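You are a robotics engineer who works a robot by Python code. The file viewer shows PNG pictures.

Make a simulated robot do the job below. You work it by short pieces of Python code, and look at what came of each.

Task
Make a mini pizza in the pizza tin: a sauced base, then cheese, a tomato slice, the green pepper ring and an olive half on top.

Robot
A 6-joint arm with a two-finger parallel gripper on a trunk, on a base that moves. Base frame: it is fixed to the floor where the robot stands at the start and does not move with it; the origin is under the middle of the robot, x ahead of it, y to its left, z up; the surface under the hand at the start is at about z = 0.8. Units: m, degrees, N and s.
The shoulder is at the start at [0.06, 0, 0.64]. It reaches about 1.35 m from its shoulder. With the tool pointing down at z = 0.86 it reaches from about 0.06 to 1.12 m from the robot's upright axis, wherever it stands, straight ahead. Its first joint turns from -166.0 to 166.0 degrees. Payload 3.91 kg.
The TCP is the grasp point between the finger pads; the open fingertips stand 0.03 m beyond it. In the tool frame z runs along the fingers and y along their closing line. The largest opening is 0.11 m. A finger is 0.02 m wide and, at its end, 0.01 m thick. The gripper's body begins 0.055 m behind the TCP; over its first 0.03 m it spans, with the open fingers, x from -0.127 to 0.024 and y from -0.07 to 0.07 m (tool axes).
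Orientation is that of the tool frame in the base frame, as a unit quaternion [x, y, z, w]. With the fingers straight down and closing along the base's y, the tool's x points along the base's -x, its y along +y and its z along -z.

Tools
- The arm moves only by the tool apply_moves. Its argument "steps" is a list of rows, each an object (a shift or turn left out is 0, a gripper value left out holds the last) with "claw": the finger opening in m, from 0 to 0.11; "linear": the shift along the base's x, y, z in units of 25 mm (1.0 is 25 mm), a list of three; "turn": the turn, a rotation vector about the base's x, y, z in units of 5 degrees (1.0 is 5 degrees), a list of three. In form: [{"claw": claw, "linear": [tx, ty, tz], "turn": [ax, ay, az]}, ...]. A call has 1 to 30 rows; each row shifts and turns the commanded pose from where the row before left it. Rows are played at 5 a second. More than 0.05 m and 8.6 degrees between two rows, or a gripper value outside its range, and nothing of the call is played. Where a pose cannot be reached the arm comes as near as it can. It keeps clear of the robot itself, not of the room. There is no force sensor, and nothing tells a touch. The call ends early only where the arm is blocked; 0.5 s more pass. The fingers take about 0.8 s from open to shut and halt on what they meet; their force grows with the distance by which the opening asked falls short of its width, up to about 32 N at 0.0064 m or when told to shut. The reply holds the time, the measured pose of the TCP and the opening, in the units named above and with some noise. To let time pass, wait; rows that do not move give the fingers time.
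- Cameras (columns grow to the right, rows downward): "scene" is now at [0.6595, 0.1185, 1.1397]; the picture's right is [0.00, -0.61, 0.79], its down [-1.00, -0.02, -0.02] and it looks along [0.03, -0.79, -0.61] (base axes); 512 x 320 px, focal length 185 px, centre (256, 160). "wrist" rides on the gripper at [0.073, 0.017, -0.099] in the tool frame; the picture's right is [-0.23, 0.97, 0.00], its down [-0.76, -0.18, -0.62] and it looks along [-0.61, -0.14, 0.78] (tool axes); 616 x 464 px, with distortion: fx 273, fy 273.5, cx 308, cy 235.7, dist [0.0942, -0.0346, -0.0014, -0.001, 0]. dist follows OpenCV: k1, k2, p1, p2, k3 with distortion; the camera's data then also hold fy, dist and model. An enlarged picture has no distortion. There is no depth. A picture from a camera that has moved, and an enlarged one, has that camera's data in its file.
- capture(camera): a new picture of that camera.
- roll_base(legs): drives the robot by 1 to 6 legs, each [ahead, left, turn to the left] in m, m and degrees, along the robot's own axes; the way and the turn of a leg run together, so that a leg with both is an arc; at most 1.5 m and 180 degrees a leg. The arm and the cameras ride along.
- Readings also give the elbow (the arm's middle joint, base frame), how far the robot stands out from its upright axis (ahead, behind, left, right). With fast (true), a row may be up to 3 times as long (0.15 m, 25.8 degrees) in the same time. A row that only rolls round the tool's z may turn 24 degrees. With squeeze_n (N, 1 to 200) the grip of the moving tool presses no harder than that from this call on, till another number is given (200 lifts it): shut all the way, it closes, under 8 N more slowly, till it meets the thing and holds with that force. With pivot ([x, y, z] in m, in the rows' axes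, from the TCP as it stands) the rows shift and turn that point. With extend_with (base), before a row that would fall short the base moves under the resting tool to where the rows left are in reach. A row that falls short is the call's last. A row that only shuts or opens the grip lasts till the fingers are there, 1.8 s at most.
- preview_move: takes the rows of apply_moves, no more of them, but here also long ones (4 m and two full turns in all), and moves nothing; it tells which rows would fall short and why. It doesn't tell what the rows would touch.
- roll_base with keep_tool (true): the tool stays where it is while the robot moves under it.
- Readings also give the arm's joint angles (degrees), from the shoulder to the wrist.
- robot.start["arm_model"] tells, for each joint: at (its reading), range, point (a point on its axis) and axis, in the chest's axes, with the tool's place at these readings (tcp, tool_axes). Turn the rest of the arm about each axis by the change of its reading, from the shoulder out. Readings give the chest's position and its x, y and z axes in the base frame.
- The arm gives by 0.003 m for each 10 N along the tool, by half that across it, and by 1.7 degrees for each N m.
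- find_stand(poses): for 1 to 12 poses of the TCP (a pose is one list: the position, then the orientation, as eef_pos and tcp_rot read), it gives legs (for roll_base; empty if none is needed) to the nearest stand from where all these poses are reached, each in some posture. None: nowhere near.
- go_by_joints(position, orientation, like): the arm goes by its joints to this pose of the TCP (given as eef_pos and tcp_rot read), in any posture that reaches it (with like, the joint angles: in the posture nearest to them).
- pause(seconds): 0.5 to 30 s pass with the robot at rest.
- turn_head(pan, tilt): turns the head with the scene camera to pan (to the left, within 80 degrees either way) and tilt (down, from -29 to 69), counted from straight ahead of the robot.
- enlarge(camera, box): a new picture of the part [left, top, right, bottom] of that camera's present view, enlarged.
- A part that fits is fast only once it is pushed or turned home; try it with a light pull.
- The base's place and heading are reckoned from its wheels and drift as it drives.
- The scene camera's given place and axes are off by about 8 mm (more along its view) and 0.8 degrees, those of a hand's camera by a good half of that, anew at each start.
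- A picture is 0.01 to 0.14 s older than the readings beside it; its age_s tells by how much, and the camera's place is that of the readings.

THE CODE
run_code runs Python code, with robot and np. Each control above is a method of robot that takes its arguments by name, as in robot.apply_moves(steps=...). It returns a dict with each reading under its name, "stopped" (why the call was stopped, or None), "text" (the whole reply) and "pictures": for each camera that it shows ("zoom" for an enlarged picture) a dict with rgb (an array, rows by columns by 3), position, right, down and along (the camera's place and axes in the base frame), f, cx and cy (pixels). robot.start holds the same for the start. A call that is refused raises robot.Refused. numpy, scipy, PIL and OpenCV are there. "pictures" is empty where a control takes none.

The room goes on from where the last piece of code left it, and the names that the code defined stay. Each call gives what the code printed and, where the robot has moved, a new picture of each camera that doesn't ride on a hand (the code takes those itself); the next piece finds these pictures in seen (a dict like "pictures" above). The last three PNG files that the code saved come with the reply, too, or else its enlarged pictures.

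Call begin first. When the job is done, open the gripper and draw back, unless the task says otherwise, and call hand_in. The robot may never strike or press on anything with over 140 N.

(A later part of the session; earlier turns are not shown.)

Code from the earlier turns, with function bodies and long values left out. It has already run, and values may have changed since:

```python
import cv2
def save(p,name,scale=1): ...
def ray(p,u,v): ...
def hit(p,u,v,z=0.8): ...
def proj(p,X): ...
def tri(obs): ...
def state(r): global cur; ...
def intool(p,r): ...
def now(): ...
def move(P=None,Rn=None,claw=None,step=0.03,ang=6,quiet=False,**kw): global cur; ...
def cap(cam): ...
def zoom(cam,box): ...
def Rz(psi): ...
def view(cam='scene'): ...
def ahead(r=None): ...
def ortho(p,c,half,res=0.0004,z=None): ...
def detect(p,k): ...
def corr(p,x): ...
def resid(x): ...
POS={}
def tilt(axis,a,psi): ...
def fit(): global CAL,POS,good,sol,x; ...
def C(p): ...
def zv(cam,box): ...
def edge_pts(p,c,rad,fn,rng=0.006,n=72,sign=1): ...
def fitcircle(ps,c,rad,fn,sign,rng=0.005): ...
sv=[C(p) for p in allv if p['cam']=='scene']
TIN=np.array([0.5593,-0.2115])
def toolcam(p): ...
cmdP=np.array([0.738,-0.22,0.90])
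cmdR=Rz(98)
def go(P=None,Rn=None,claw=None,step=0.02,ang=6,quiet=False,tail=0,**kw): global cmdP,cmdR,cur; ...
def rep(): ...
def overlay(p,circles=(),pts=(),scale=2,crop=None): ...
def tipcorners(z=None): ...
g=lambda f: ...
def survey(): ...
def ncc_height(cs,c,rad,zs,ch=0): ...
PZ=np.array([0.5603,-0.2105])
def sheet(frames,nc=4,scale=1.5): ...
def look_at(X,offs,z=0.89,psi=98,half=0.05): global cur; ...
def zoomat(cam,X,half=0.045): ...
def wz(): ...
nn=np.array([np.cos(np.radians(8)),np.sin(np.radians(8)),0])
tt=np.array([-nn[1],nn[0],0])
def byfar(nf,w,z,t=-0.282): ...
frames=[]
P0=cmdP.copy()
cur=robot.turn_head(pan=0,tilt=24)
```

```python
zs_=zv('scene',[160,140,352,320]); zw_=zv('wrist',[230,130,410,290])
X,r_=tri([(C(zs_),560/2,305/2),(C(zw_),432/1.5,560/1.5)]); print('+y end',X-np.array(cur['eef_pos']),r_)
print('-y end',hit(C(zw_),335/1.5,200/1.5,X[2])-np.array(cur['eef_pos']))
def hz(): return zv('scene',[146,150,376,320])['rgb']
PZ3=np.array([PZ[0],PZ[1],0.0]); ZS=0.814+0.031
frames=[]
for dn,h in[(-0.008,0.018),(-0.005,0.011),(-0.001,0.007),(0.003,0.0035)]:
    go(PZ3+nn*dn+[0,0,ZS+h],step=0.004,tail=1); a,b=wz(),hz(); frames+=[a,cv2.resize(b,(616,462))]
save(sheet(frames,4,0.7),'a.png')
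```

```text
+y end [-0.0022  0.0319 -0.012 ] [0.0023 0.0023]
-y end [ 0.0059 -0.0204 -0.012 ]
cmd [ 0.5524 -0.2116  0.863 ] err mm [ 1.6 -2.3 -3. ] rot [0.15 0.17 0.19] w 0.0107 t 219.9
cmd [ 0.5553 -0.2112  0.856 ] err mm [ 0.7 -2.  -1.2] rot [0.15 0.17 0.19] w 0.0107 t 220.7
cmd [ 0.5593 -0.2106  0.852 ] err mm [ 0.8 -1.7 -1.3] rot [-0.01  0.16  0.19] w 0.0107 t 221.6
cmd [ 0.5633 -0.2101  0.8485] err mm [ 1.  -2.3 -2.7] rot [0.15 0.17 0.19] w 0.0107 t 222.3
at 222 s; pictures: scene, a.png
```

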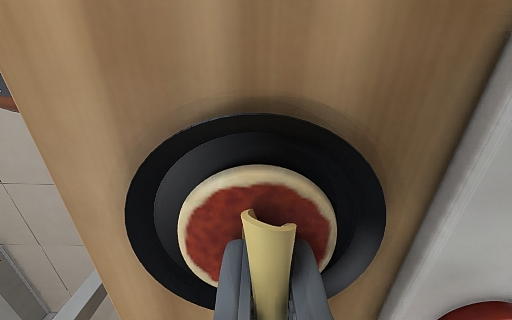

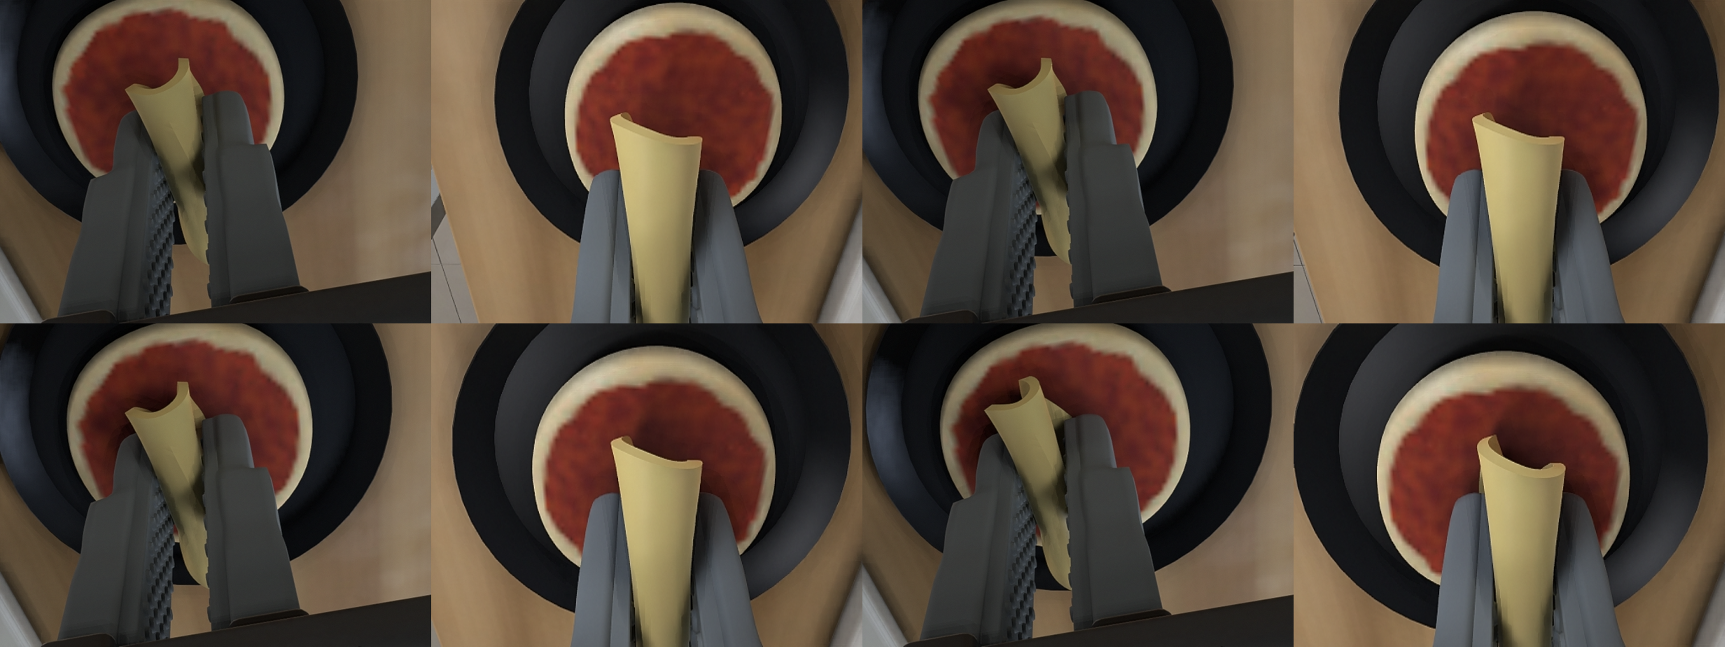

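```python
go(cmdP+[0,-0.001,0.002],tail=1)
frames=[]
for w in [0.02,0.03,0.04,0.05,0.06,0.072]:
    cur=robot.apply_moves(steps=[{"claw":w}]*2); rep(); frames.append(wz())
save(sheet(frames,3,0.85),'a.png')
```

```text
cmd [ 0.5633 -0.2111  0.8505] err mm [ 0.2 -0.9 -2.2] rot [0.15 0.17 0.19] w 0.0107 t 222.8
cmd [ 0.5633 -0.2111  0.8505] err mm [ 0.  -2.5 -1.8] rot [0.15 0.17 0.19] w 0.0194 t 223.6
cmd [ 0.5633 -0.2111  0.8505] err mm [ 0.7 -1.5 -2.9] rot [0.14 0.33 0.19] w 0.03 t 224.8
cmd [ 0.5633 -0.2111  0.8505] err mm [ 0.5 -2.6 -1.4] rot [ 0.33 -0.14  0.19] w 0.0395 t 225.6
cmd [ 0.5633 -0.2111  0.8505] err mm [ 0.1 -2.1 -1.6] rot [-0.06 -0.25  0.19] w 0.0498 t 226.4
cmd [ 0.5633 -0.2111  0.8505] err mm [ 0.8 -1.1 -2.3] rot [-0.06 -0.25  0.19] w 0.0595 t 227.2
cmd [ 0.5633 -0.2111  0.8505] err mm [ 0.7 -2.  -2.4] rot [-0.08 -0.09  0.19] w 0.0714 t 228.0
at 228 s; pictures: scene, a.png
```

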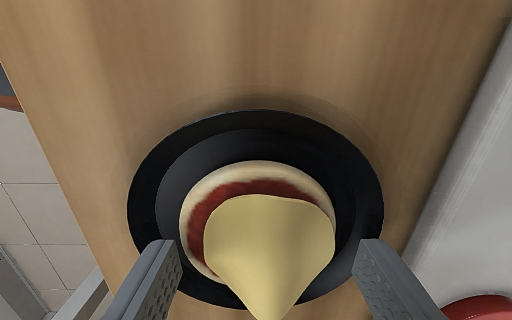

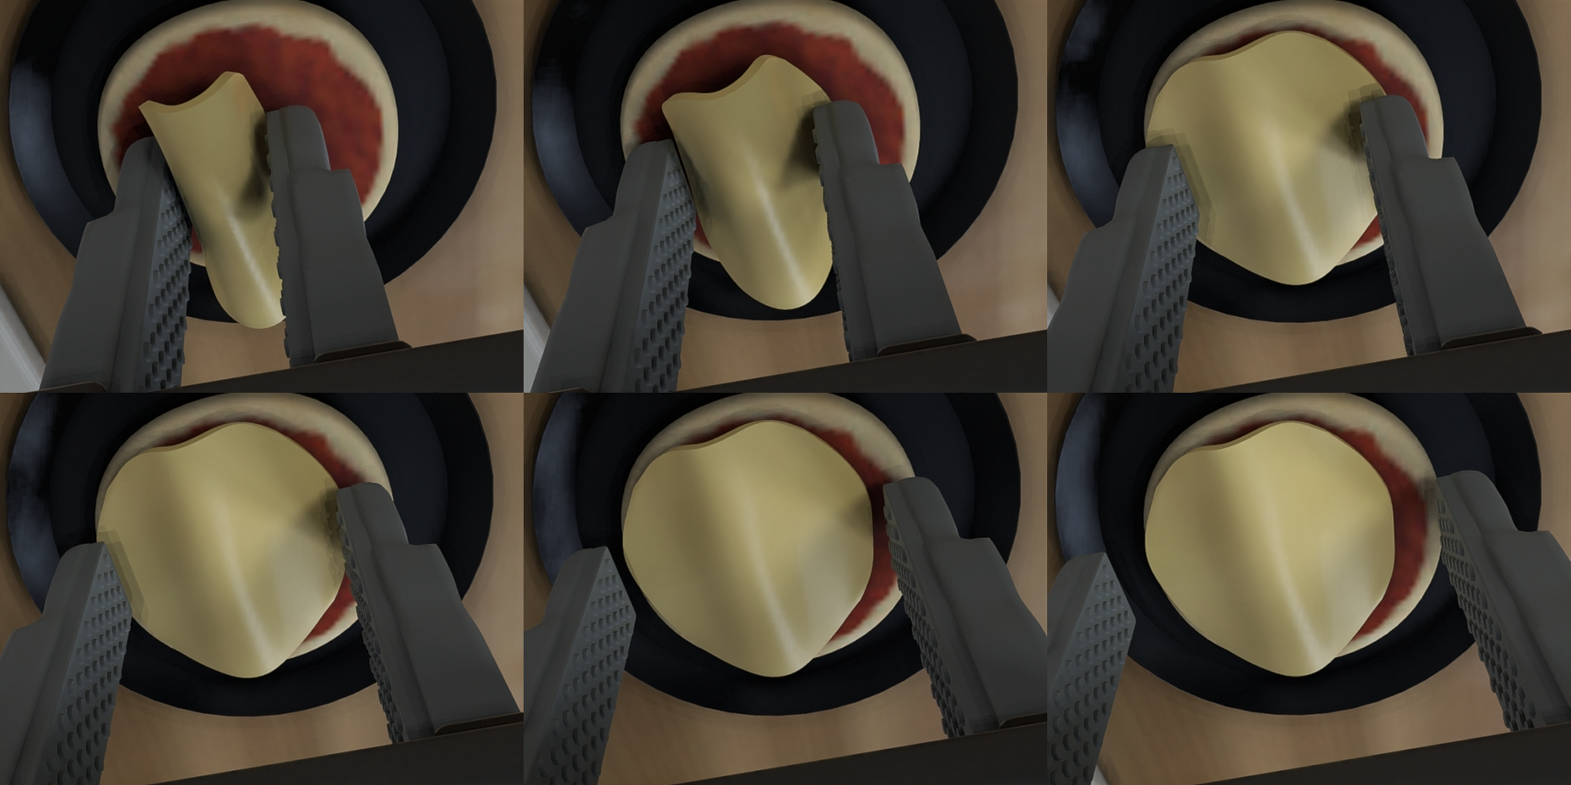

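```python
go(cmdP+[0,0,0.04],step=0.008)
cur=robot.turn_head(pan=0,tilt=0)
L=look_at([PZ[0],PZ[1],0.815],[(0.015,-0.11),(-0.06,-0.12),(0.02,-0.075)],z=0.89,half=0.055)
for (p,z),n in zip(L,'abc'): save(z,n+'.png',2)
```

```text
cmd [ 0.5633 -0.2111  0.8905] err mm [ 0.6 -1.6 -1. ] rot [-0.08 -0.09  0.19] w 0.0714 t 229.5
at 236 s; pictures: scene, a.png, b.png, c.png
```

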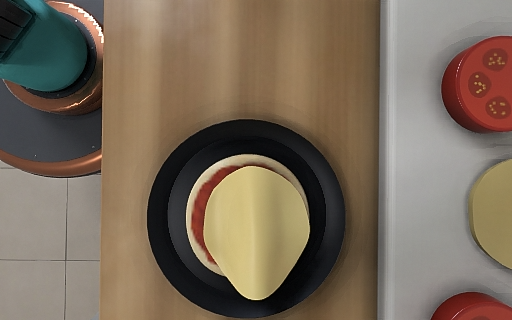

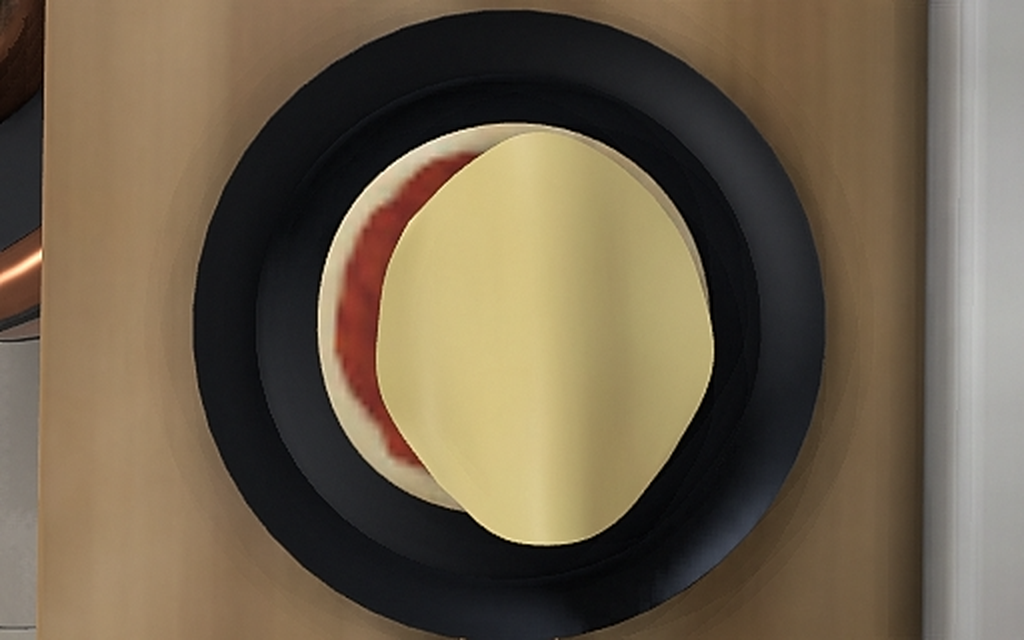

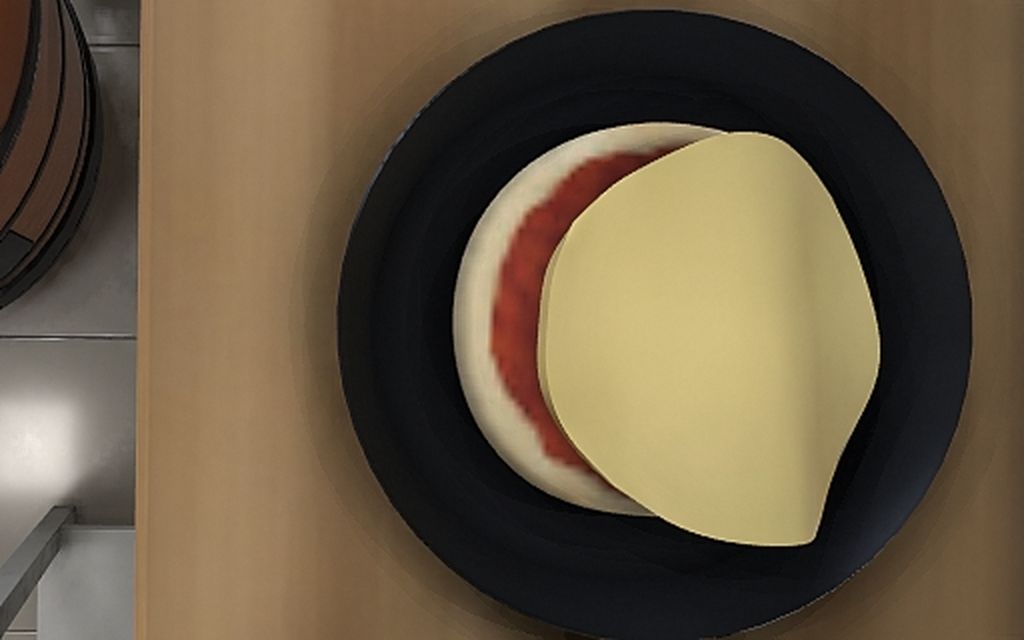

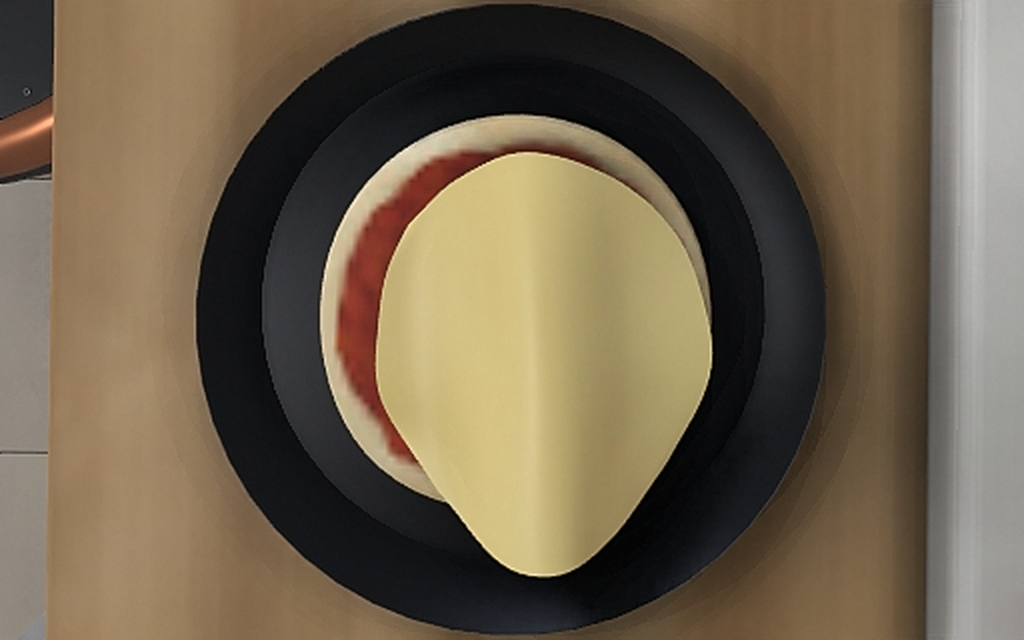

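```python
za,zb_,zc=[C(z) for p,z in L]
for nm,ob in {'ridge +y':[(za,535,131),(zb_,750,131)],'ridge -y':[(za,545,545),(zb_,790,546)],'far':[(za,713,352),(zb_,879,348)],'near':[(za,377,355),(zb_,546,355)]}.items():
    X,r_=tri([(p,u/2,v/2) for p,u,v in ob]); print(nm,X,r_,'n,t',round((X-PZ3)@nn,4),round((X-PZ3)@tt,4))
cs=[C(p) for p,z in L]
print('tin',fitcircle(cs,[*TIN,0.8118],0.0557,lambda f:f[...,0]-f[...,2],1,0.003))
print('base left/top',hit(za,318/2,317/2,0.8105)-PZ3,hit(za,513/2,123/2,0.8105)-PZ3)
```

```text
ridge +y [ 0.5591 -0.182   0.8263] [0. 0.] n,t 0.0028 0.0284
ridge -y [ 0.5684 -0.2422  0.831 ] [0. 0.] n,t 0.0036 -0.0325
far [ 0.5941 -0.211   0.8163] [0.0003 0.0003] n,t 0.0334 -0.0052
near [ 0.5384 -0.2194  0.8171] [0. 0.] n,t -0.023 -0.0058
tin (array([ 0.5598, -0.2114,  0.8115]), np.float64(0.05586421200210491), np.float64(0.01210309263320955))
base left/top [-0.0345 -0.0041  0.8105] [-0.0047  0.035   0.8105]
at 236 s; pictures: none, as the robot has not moved
```

```python
def at(n_,t_,z): return PZ3+nn*n_+tt*t_+np.array([0,0,z])
go(at(0.003,-0.003,0.885),Rz(98),claw=0.002,step=0.02,tail=3)
go(at(0.003,-0.003,0.864),step=0.007,tail=1)
frames=[wz()]
go(at(0.000,-0.001,0.855),step=0.003,tail=1); frames.append(wz())
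go(at(-0.002,0.001,0.850),step=0.002,tail=1); frames.append(wz())
go(at(-0.002,0.001,0.848),step=0.002,tail=2); frames.append(wz())
save(sheet(frames,2,1.0),'a.png')
```

```text
cmd [ 0.5637 -0.2131  0.885 ] err mm [-0.7 -1.6 -2.9] rot [-0.02  0.32  0.11] w 0.0446 t 238.4
cmd [ 0.5637 -0.2131  0.864 ] err mm [ 1.  -2.2 -2.5] rot [0.15 0.17 0.19] w 0.0175 t 240.1
cmd [ 0.5604 -0.2115  0.855 ] err mm [ 1.7 -2.3 -1.4] rot [ 0.42 -0.21  0.19] w 0.0 t 241.9
cmd [ 0.5582 -0.2098  0.85  ] err mm [ 0.7 -0.6 -1.9] rot [ 0.42 -0.21  0.19] w 0.0 t 242.9
cmd [ 0.5582 -0.2098  0.848 ] err mm [ 1.3 -2.  -1.9] rot [ 0.42 -0.21  0.19] w 0.0 t 244.0
at 244 s; pictures: scene, a.png
```

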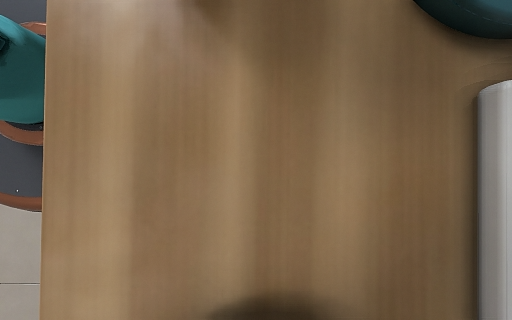

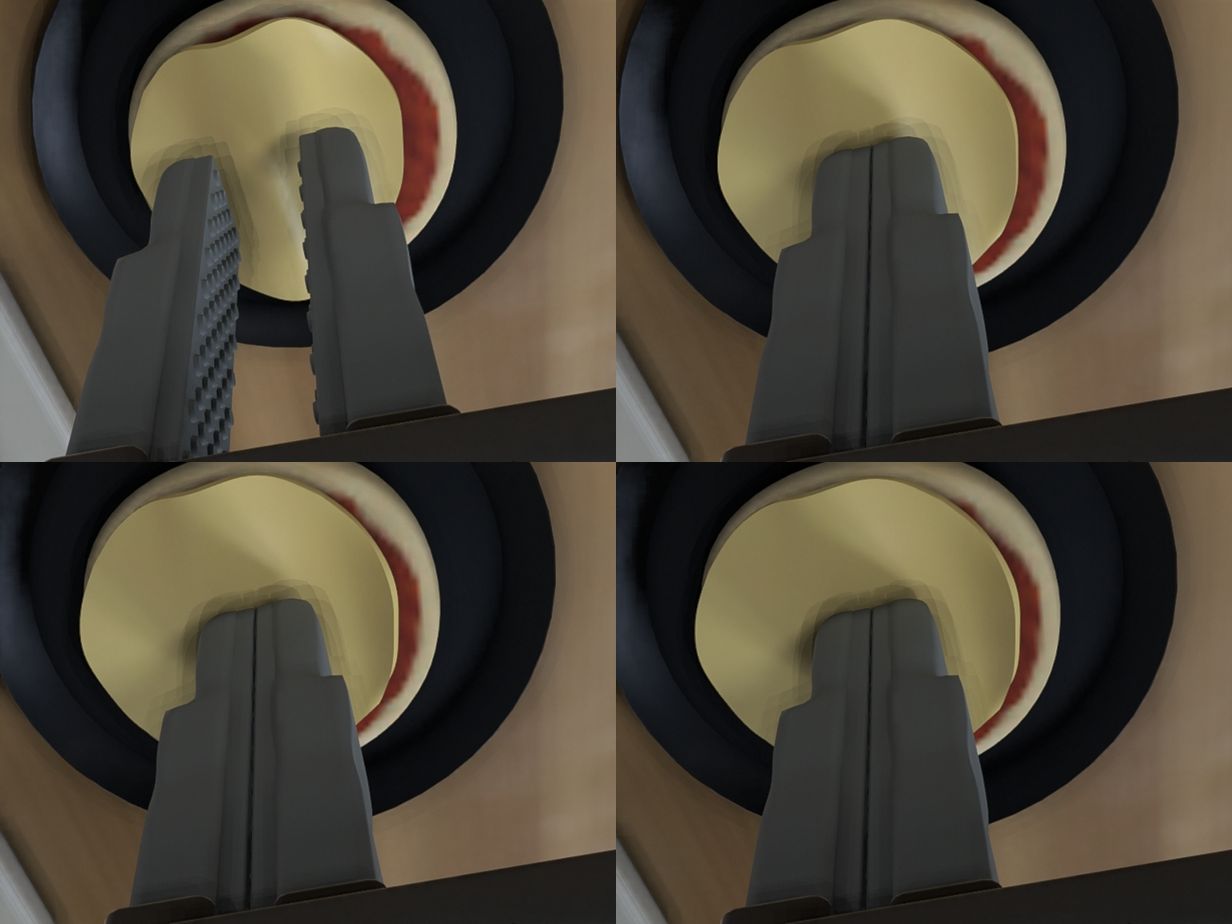

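```python
cur=robot.pause(seconds=3); rep()
go(cmdP+[0,0,0.012],step=0.004,tail=1); a=wz()
go(cmdP+[0,0,0.03],step=0.01)
L=look_at([PZ[0],PZ[1],0.815],[(0.015,-0.11),(-0.06,-0.12)],z=0.89,half=0.055)
for (p,z),n in zip(L,'ab'): save(z,n+'.png',2)
save(a,'c.png',1.5)
```

```text
cmd [ 0.5582 -0.2098  0.848 ] err mm [ 1.4 -2.  -1.8] rot [ 0.42 -0.21  0.19] w 0.0 t 247.0
cmd [ 0.5582 -0.2098  0.86  ] err mm [ 0.5 -2.7 -2.6] rot [ 0.42 -0.21  0.19] w 0.0 t 248.1
cmd [ 0.5582 -0.2098  0.89  ] err mm [-0.1 -1.7 -1.4] rot [ 0.42 -0.21  0.19] w 0.0 t 249.2
at 253 s; pictures: scene, a.png, b.png, c.png
```

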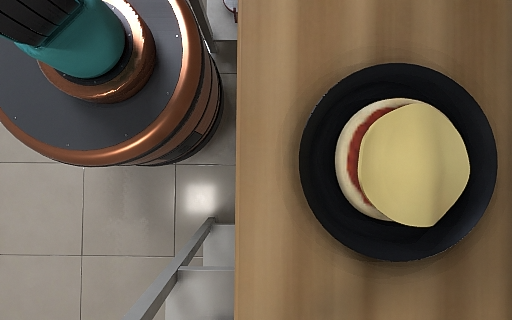

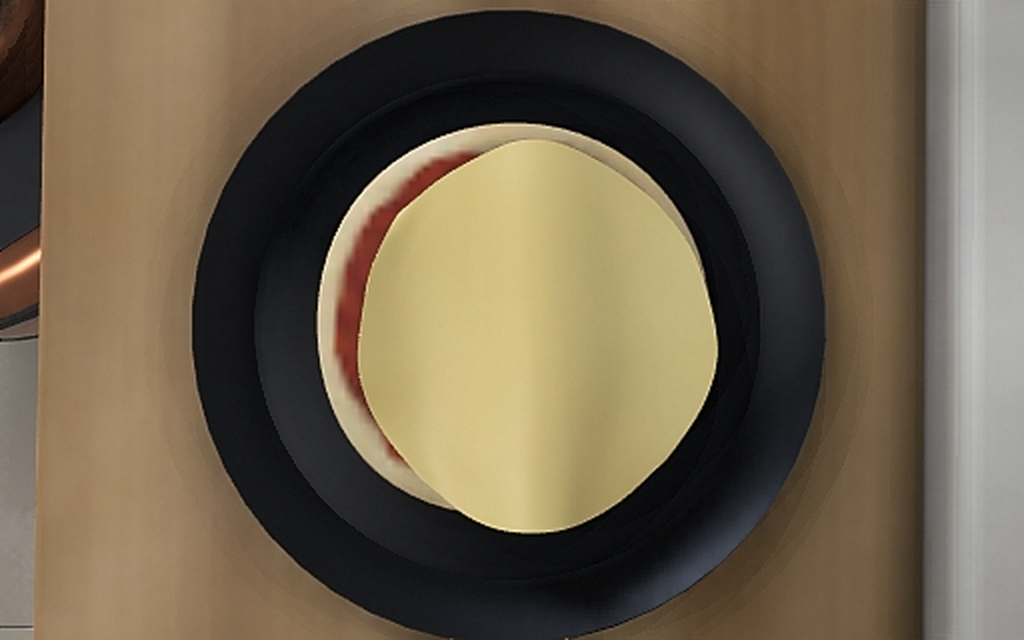

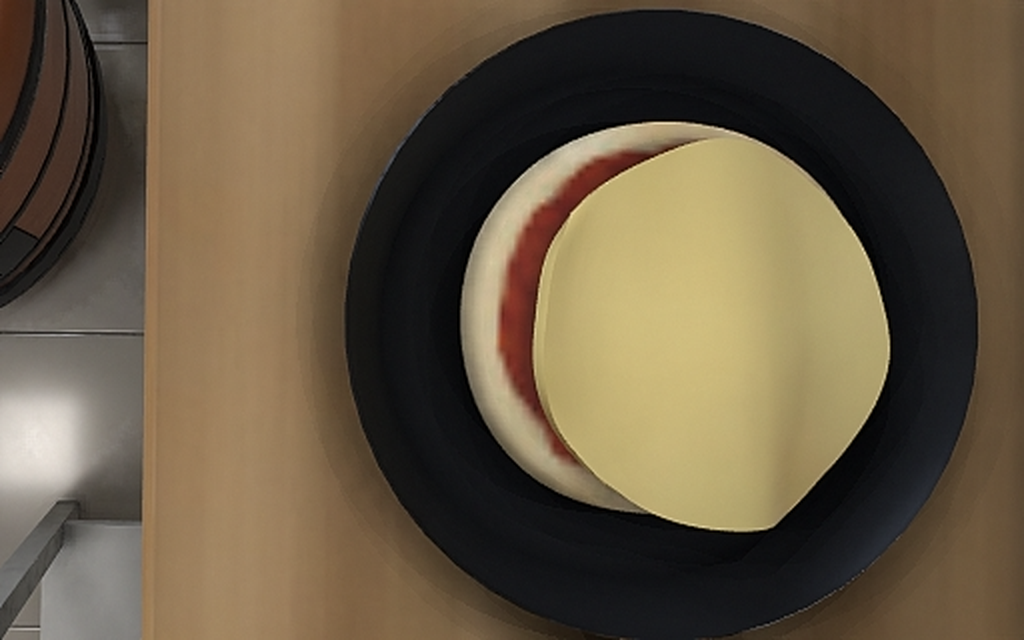

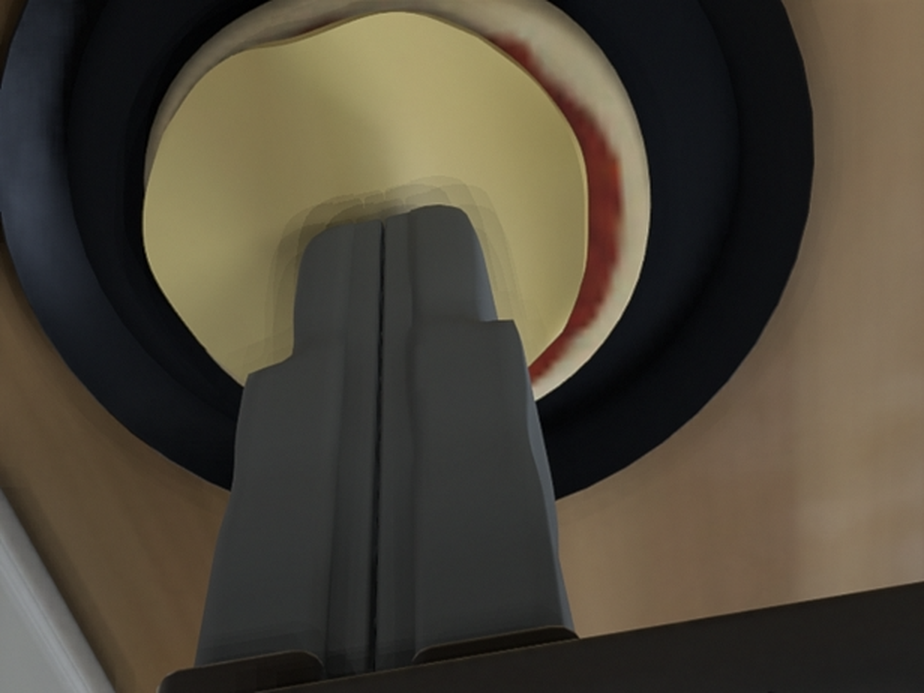

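```python
za,zb_=[C(z) for p,z in L]
for nm,ob in {'ridge +y':[(za,532,139),(zb_,722,138)],'ridge -y':[(za,532,533),(zb_,745,532)],'far':[(za,717,345),(zb_,890,343)],'near':[(za,359,355),(zb_,543,355)]}.items():
    X,r_=tri([(p,u/2,v/2) for p,u,v in ob]); print(nm,X,r_,'n,t',round((X-PZ3)@nn,4),round((X-PZ3)@tt,4))
# commanded and measured pose have drifted apart by a steady offset: re-base the book-keeping
go(at(0.002,-0.018,0.885),step=0.02,tail=1)
cur=robot.go_by_joints(position=list(cmdP),orientation=list(cmdR.as_quat()),like=cur['joint angles']); rep()
frames=[]
go(at(0.002,-0.020,0.858),step=0.008,tail=1)
go(at(0.001,-0.019,0.8485),step=0.003,tail=1)
go(at(-0.003,-0.016,0.8468),step=0.0015,tail=2); frames.append(wz())
cur=robot.pause(seconds=2)
go(at(-0.003,-0.016,0.862),step=0.005)
go(at(0.000,0.014,0.862),step=0.01,tail=1); frames.append(wz())
go(at(0.000,0.014,0.8485),step=0.003,tail=1)
go(at(-0.003,0.016,0.8468),step=0.0015,tail=2); frames.append(wz())
cur=robot.pause(seconds=2)
go(at(-0.003,0.016,0.885),step=0.008,tail=1); frames.append(wz())
save(sheet(frames,2,1.0),'c.png')
L=look_at([PZ[0],PZ[1],0.815],[(0.015,-0.11),(-0.06,-0.12)],z=0.89,half=0.055)
for (p,z),n in zip(L,'ab'): save(z,n+'.png',2)
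```

```text
ridge +y [ 0.559  -0.1812  0.8202] [0.0001 0.0001] n,t 0.0028 0.0292
ridge -y [ 0.5671 -0.2429  0.8239] [0.0001 0.0001] n,t 0.0022 -0.0331
far [ 0.5946 -0.21    0.8163] [0. 0.] n,t 0.0341 -0.0043
near [ 0.5358 -0.2198  0.8185] [0.0002 0.0002] n,t -0.0256 -0.0058
cmd [ 0.5648 -0.228   0.885 ] err mm [-0.9 -1.3 -2.4] rot [0.32 0.02 0.19] w 0.0 t 255.2
cmd [ 0.5648 -0.228   0.885 ] err mm [ 0.3 -0.6 -0.3] rot [ 0.25 -0.06  0.19] w 0.0 t 256.0
cmd [ 0.5651 -0.23    0.858 ] err mm [ 0.  -0.3 -1.3] rot [0.32 0.02 0.19] w 0.0 t 257.2
cmd [ 0.5639 -0.2292  0.8485] err mm [ 0.9 -1.1 -0.2] rot [ 0.25 -0.06  0.19] w 0.0 t 258.4
cmd [ 0.5596 -0.2268  0.8468] err mm [-0.9 -1.2  0.1] rot [ 0.25 -0.06  0.19] w 0.0 t 259.6
cmd [ 0.5596 -0.2268  0.862 ] err mm [ 0.5  0.2 -0.6] rot [ 0.25 -0.06  0.19] w 0.0 t 262.8
cmd [ 0.5584 -0.1966  0.862 ] err mm [ 0.1 -0.6 -0.1] rot [0.32 0.02 0.19] w 0.0 t 264.1
cmd [ 0.5584 -0.1966  0.8485] err mm [ 1.1 -0.4  2.2] rot [ 0.25 -0.06  0.19] w 0.0 t 265.5
cmd [ 0.5551 -0.1951  0.8468] err mm [-0.2 -0.5  0.4] rot [ 0.25 -0.06  0.19] w 0.0 t 266.6
cmd [ 0.5551 -0.1951  0.885 ] err mm [-0.9 -1.  -1.5] rot [ 0.25 -0.06  0.19] w 0.0 t 270.1
at 274 s; pictures: scene, c.png, a.png, b.png
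```

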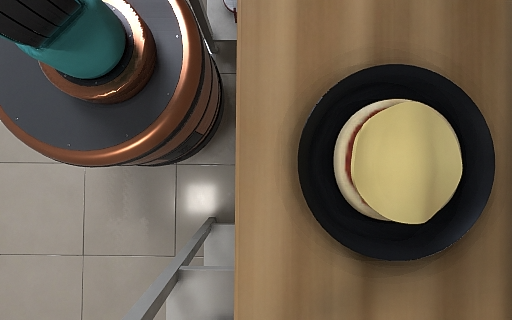

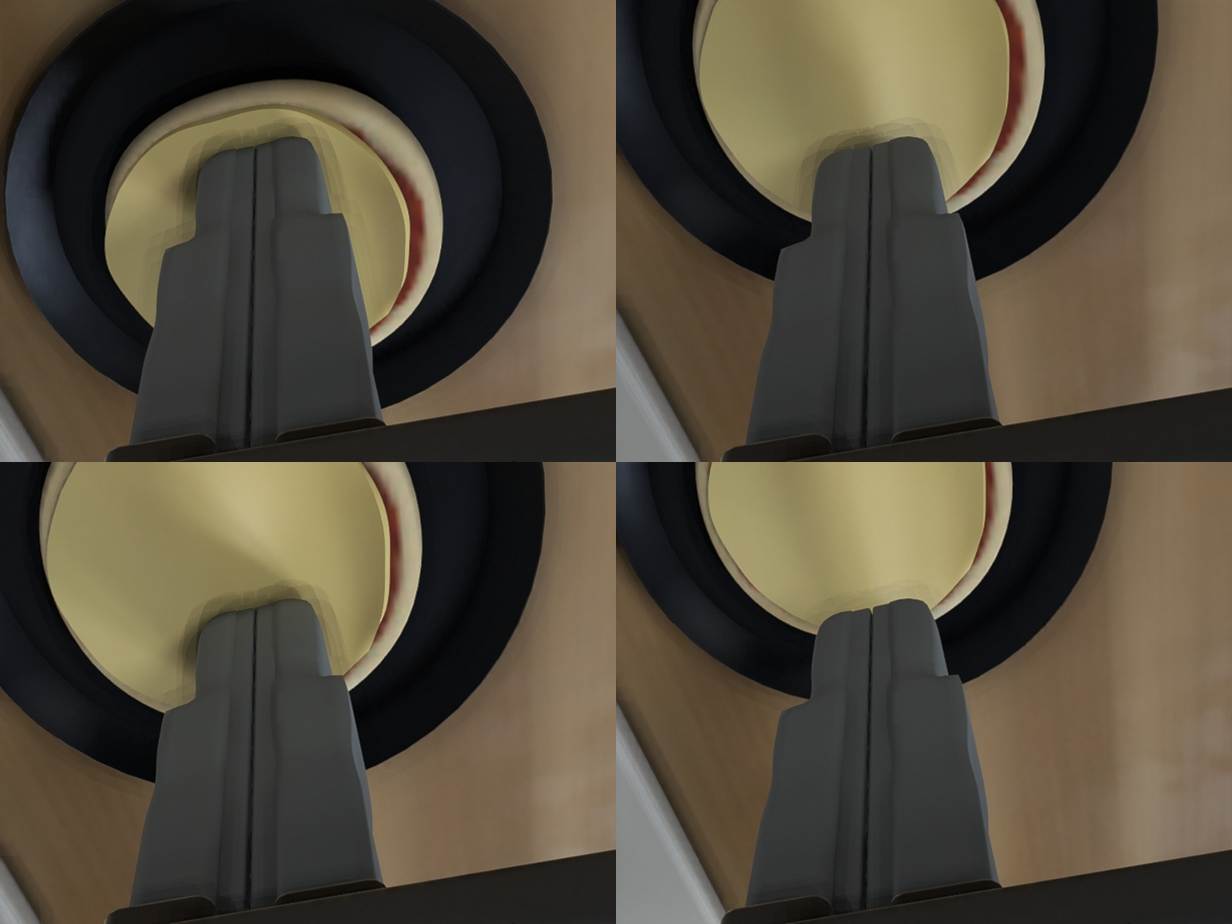

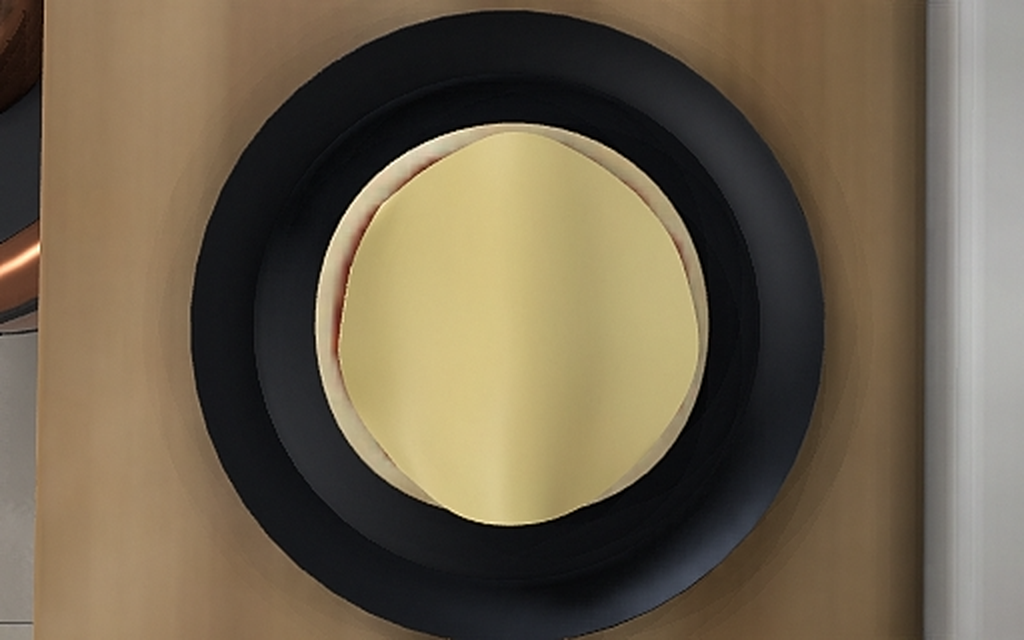

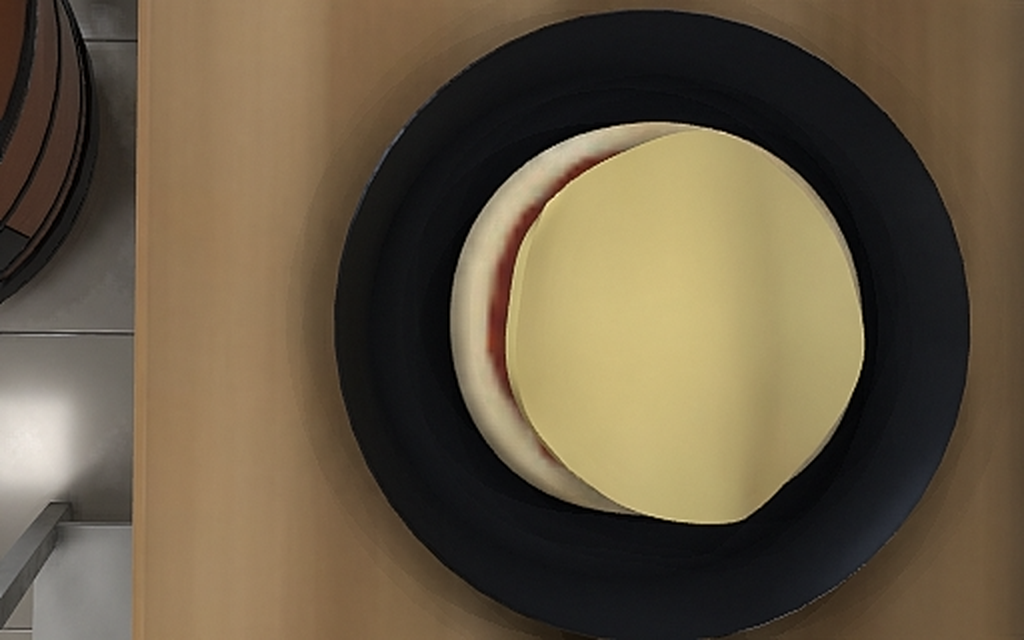

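```python
za,zb_=[C(z) for p,z in L]
for nm,ob in {'ridge +y':[(za,515,131),(zb_,697,129)],'ridge -y':[(za,512,525),(zb_,718,523)],'far':[(za,698,345),(zb_,863,343)],'near':[(za,340,350),(zb_,516,350)]}.items():
    X,r_=tri([(p,u/2,v/2) for p,u,v in ob]); print(nm,X,r_,'n,t',round((X-PZ3)@nn,4),round((X-PZ3)@tt,4))
print('tomato top',ncc_height(sv[:8],POS['tom2'],0.019,np.arange(0.816,0.83,0.0005),ch=1))
qx,qy=POS['tom2'][:2]
go([0.62,-0.29,0.895],Rz(98),claw=0.066,step=0.025)
go([qx,qy,0.89],step=0.025)
go([qx,qy,0.866],step=0.008,tail=2)
pw=view('wrist'); save(overlay(pw,[([qx,qy,0.823],0.025)],tipcorners(0.8125),scale=2.5,crop=(100,40,520,340)),'a.png')
```

```text
ridge +y [ 0.5565 -0.1799  0.8201] [0. 0.] n,t 0.0005 0.0308
ridge -y [ 0.5643 -0.2418  0.8241] [0. 0.] n,t -0.0004 -0.0315
far [ 0.5919 -0.2103  0.816 ] [0. 0.] n,t 0.0313 -0.0042
near [ 0.5329 -0.2192  0.8185] [0.0001 0.0001] n,t -0.0283 -0.0048
tomato top (np.float64(0.8209999999999994), np.float64(0.9170086943623197))
cmd [ 0.62  -0.29   0.895] err mm [-0.5 -0.5  0.5] rot [-0.25  0.06  0.03] w 0.0662 t 275.9
cmd [ 0.692  -0.2585  0.89  ] err mm [-0.3 -1.2 -1.9] rot [-0.25  0.06  0.03] w 0.0662 t 277.2
cmd [ 0.692  -0.2585  0.866 ] err mm [1.4 0.7 0.1] rot [-0.16 -0.01  0.03] w 0.0662 t 278.3
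at 278 s; pictures: scene, a.png
```

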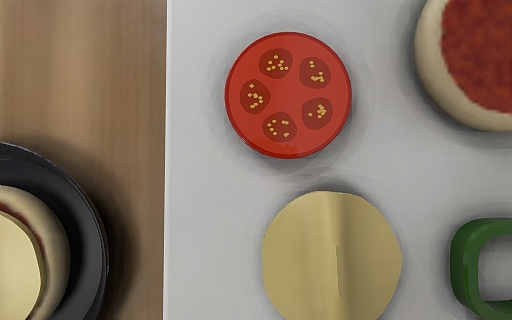

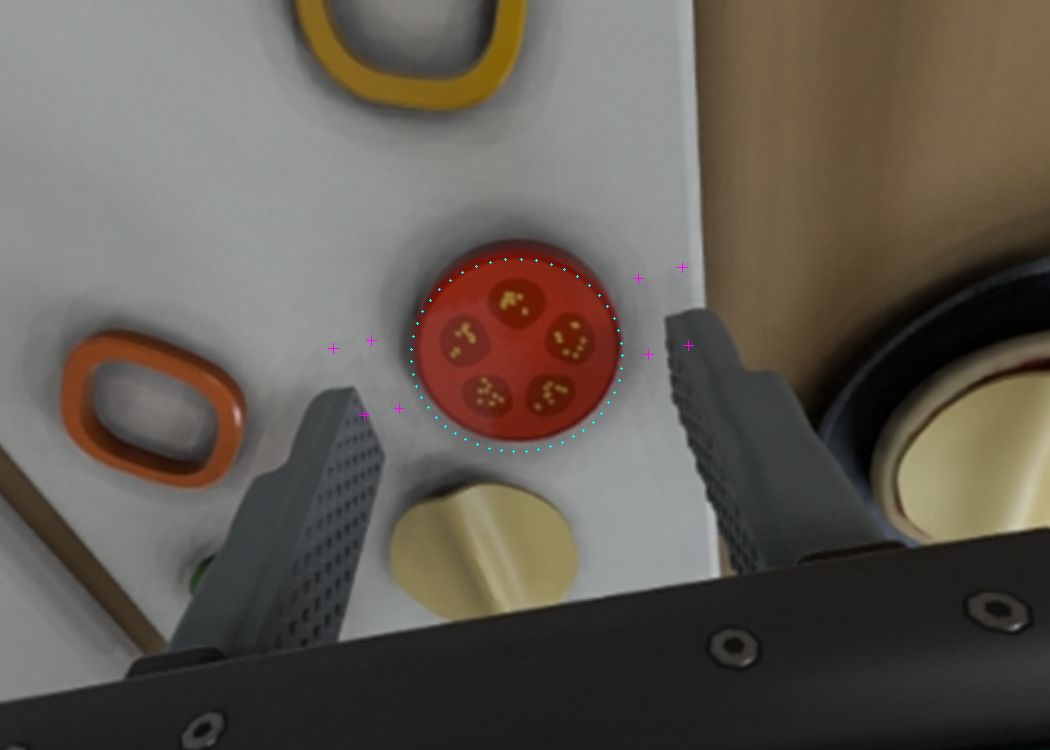

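```python
qx-=0.0005; qy-=0.0005
go([qx,qy,0.851],step=0.005,tail=1)
go([qx,qy,0.8455],step=0.002,tail=2)
frames=[wz()]
cur=robot.apply_moves(steps=[{"claw":0.044}],squeeze_n=5); cur=robot.pause(seconds=0.8); rep(); Pg=np.array(cur['eef_pos']); frames.append(wz())
go([qx,qy,0.856],step=0.003,tail=1); frames.append(wz())
go([qx,qy,0.885],step=0.008,tail=1); frames.append(wz())
save(sheet(frames,2,1.0),'a.png')
```

```text
cmd [ 0.6915 -0.259   0.851 ] err mm [ 1.2 -1.  -1.1] rot [-0.16 -0.01  0.03] w 0.0662 t 279.7
cmd [ 0.6915 -0.259   0.8455] err mm [ 0.8 -1.9 -1.4] rot [-0.16 -0.01  0.03] w 0.0662 t 280.8
cmd [ 0.6915 -0.259   0.8455] err mm [ 2.2 -1.5 -2. ] rot [0.08 0.09 0.03] w 0.0491 t 283.4
cmd [ 0.6915 -0.259   0.856 ] err mm [-0.1 -0.3 -2.2] rot [0.08 0.09 0.03] w 0.0491 t 284.7
cmd [ 0.6915 -0.259   0.885 ] err mm [-0.4  1.3 -1.4] rot [0.08 0.09 0.03] w 0.0491 t 286.0
at 286 s; pictures: scene, a.png
```

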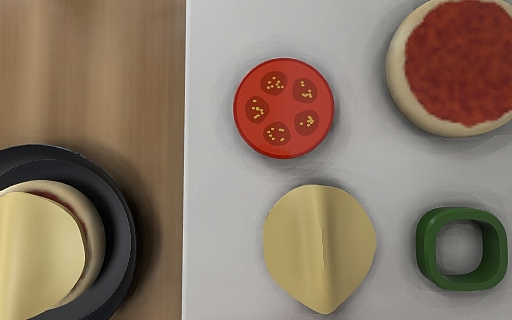

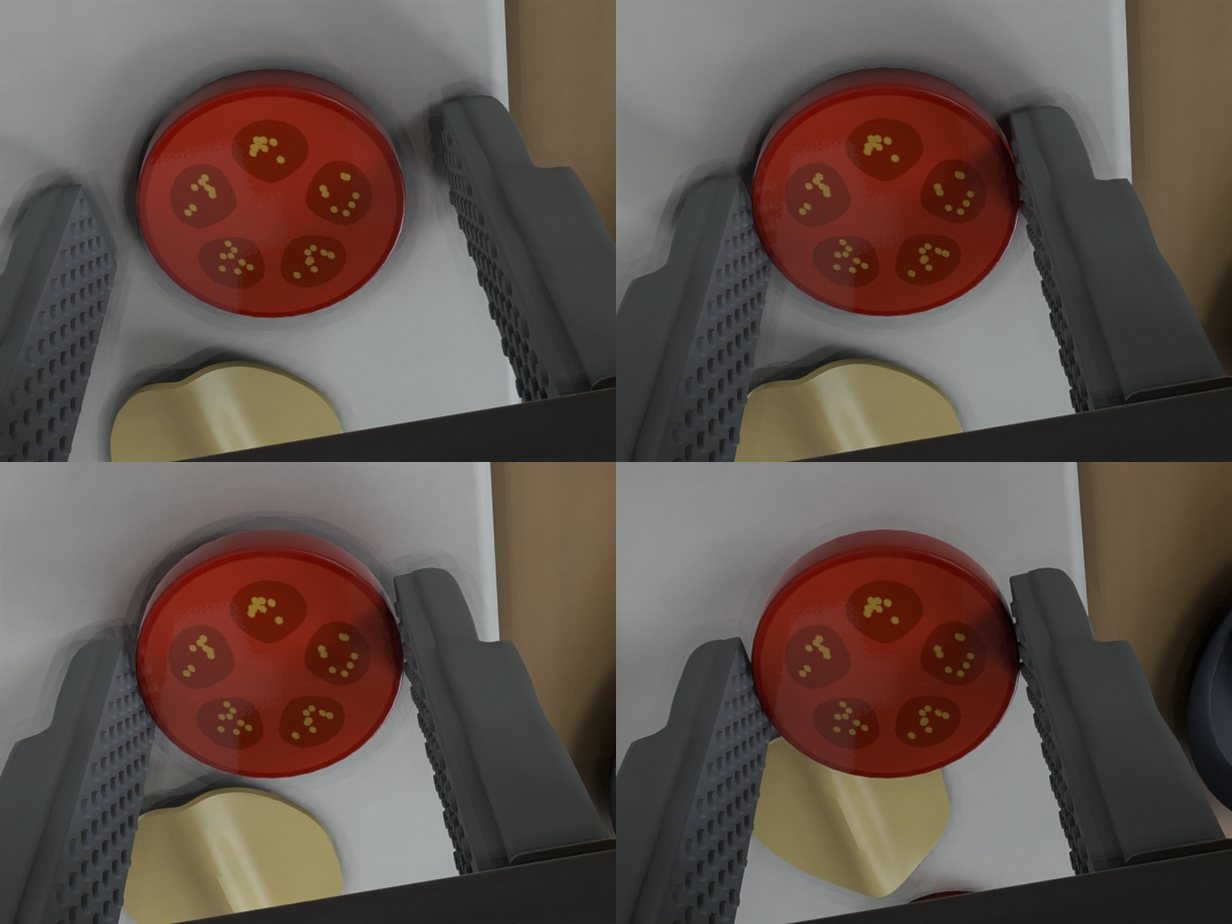

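```python
go(at(0,0,0.888),step=0.018,tail=1)
go(at(0,0,0.862),step=0.007,tail=1); frames=[wz()]
go(at(0,0,0.853),step=0.003,tail=1)
go(at(0,0,0.8485),step=0.002,tail=2); frames.append(wz())
if cur['eef_pos'][2]>0.8495: go(at(0,0,0.8472),tail=2)
cur=robot.apply_moves(steps=[{"claw":0.054}]*3); rep()
cur=robot.apply_moves(steps=[{"claw":0.062}]*3); rep(); frames.append(wz())
go(at(0,0,0.858),step=0.003)
go(at(0,0,0.885),step=0.008,tail=1); frames.append(wz())
save(sheet(frames,2,1.0),'c.png')
L=look_at([PZ[0],PZ[1],0.82],[(0.015,-0.11),(-0.06,-0.12)],z=0.895,half=0.055)
for (p,z),n in zip(L,'ab'): save(z,n+'.png',2)
```

```text
cmd [ 0.5603 -0.2105  0.888 ] err mm [ 0.1  1.6 -2.7] rot [-0.   -0.    0.03] w 0.0491 t 288.1
cmd [ 0.5603 -0.2105  0.862 ] err mm [-1.3  1.3 -0.2] rot [-0.01  0.16  0.03] w 0.0491 t 289.4
cmd [ 0.5603 -0.2105  0.853 ] err mm [-1.  -0.2 -0.6] rot [0.08 0.09 0.03] w 0.0491 t 290.5
cmd [ 0.5603 -0.2105  0.8485] err mm [ 0.1  0.8 -0.9] rot [0.08 0.09 0.03] w 0.0491 t 291.5
cmd [ 0.5603 -0.2105  0.8485] err mm [ 1.1 -0.5 -0.5] rot [0.06 0.25 0.03] w 0.0543 t 292.5
cmd [ 0.5603 -0.2105  0.8485] err mm [ 0.8 -1.1 -1.2] rot [ 0.1  -0.24 -0.13] w 0.0624 t 293.5
cmd [ 0.5603 -0.2105  0.858 ] err mm [ 0.   0.  -1.6] rot [ 0.1  -0.24 -0.13] w 0.0624 t 294.7
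cmd [ 0.5603 -0.2105  0.885 ] err mm [ 0.5  2.  -0.4] rot [ 0.1  -0.24 -0.13] w 0.0624 t 295.9
at 300 s; pictures: scene, c.png, a.png, b.png
```

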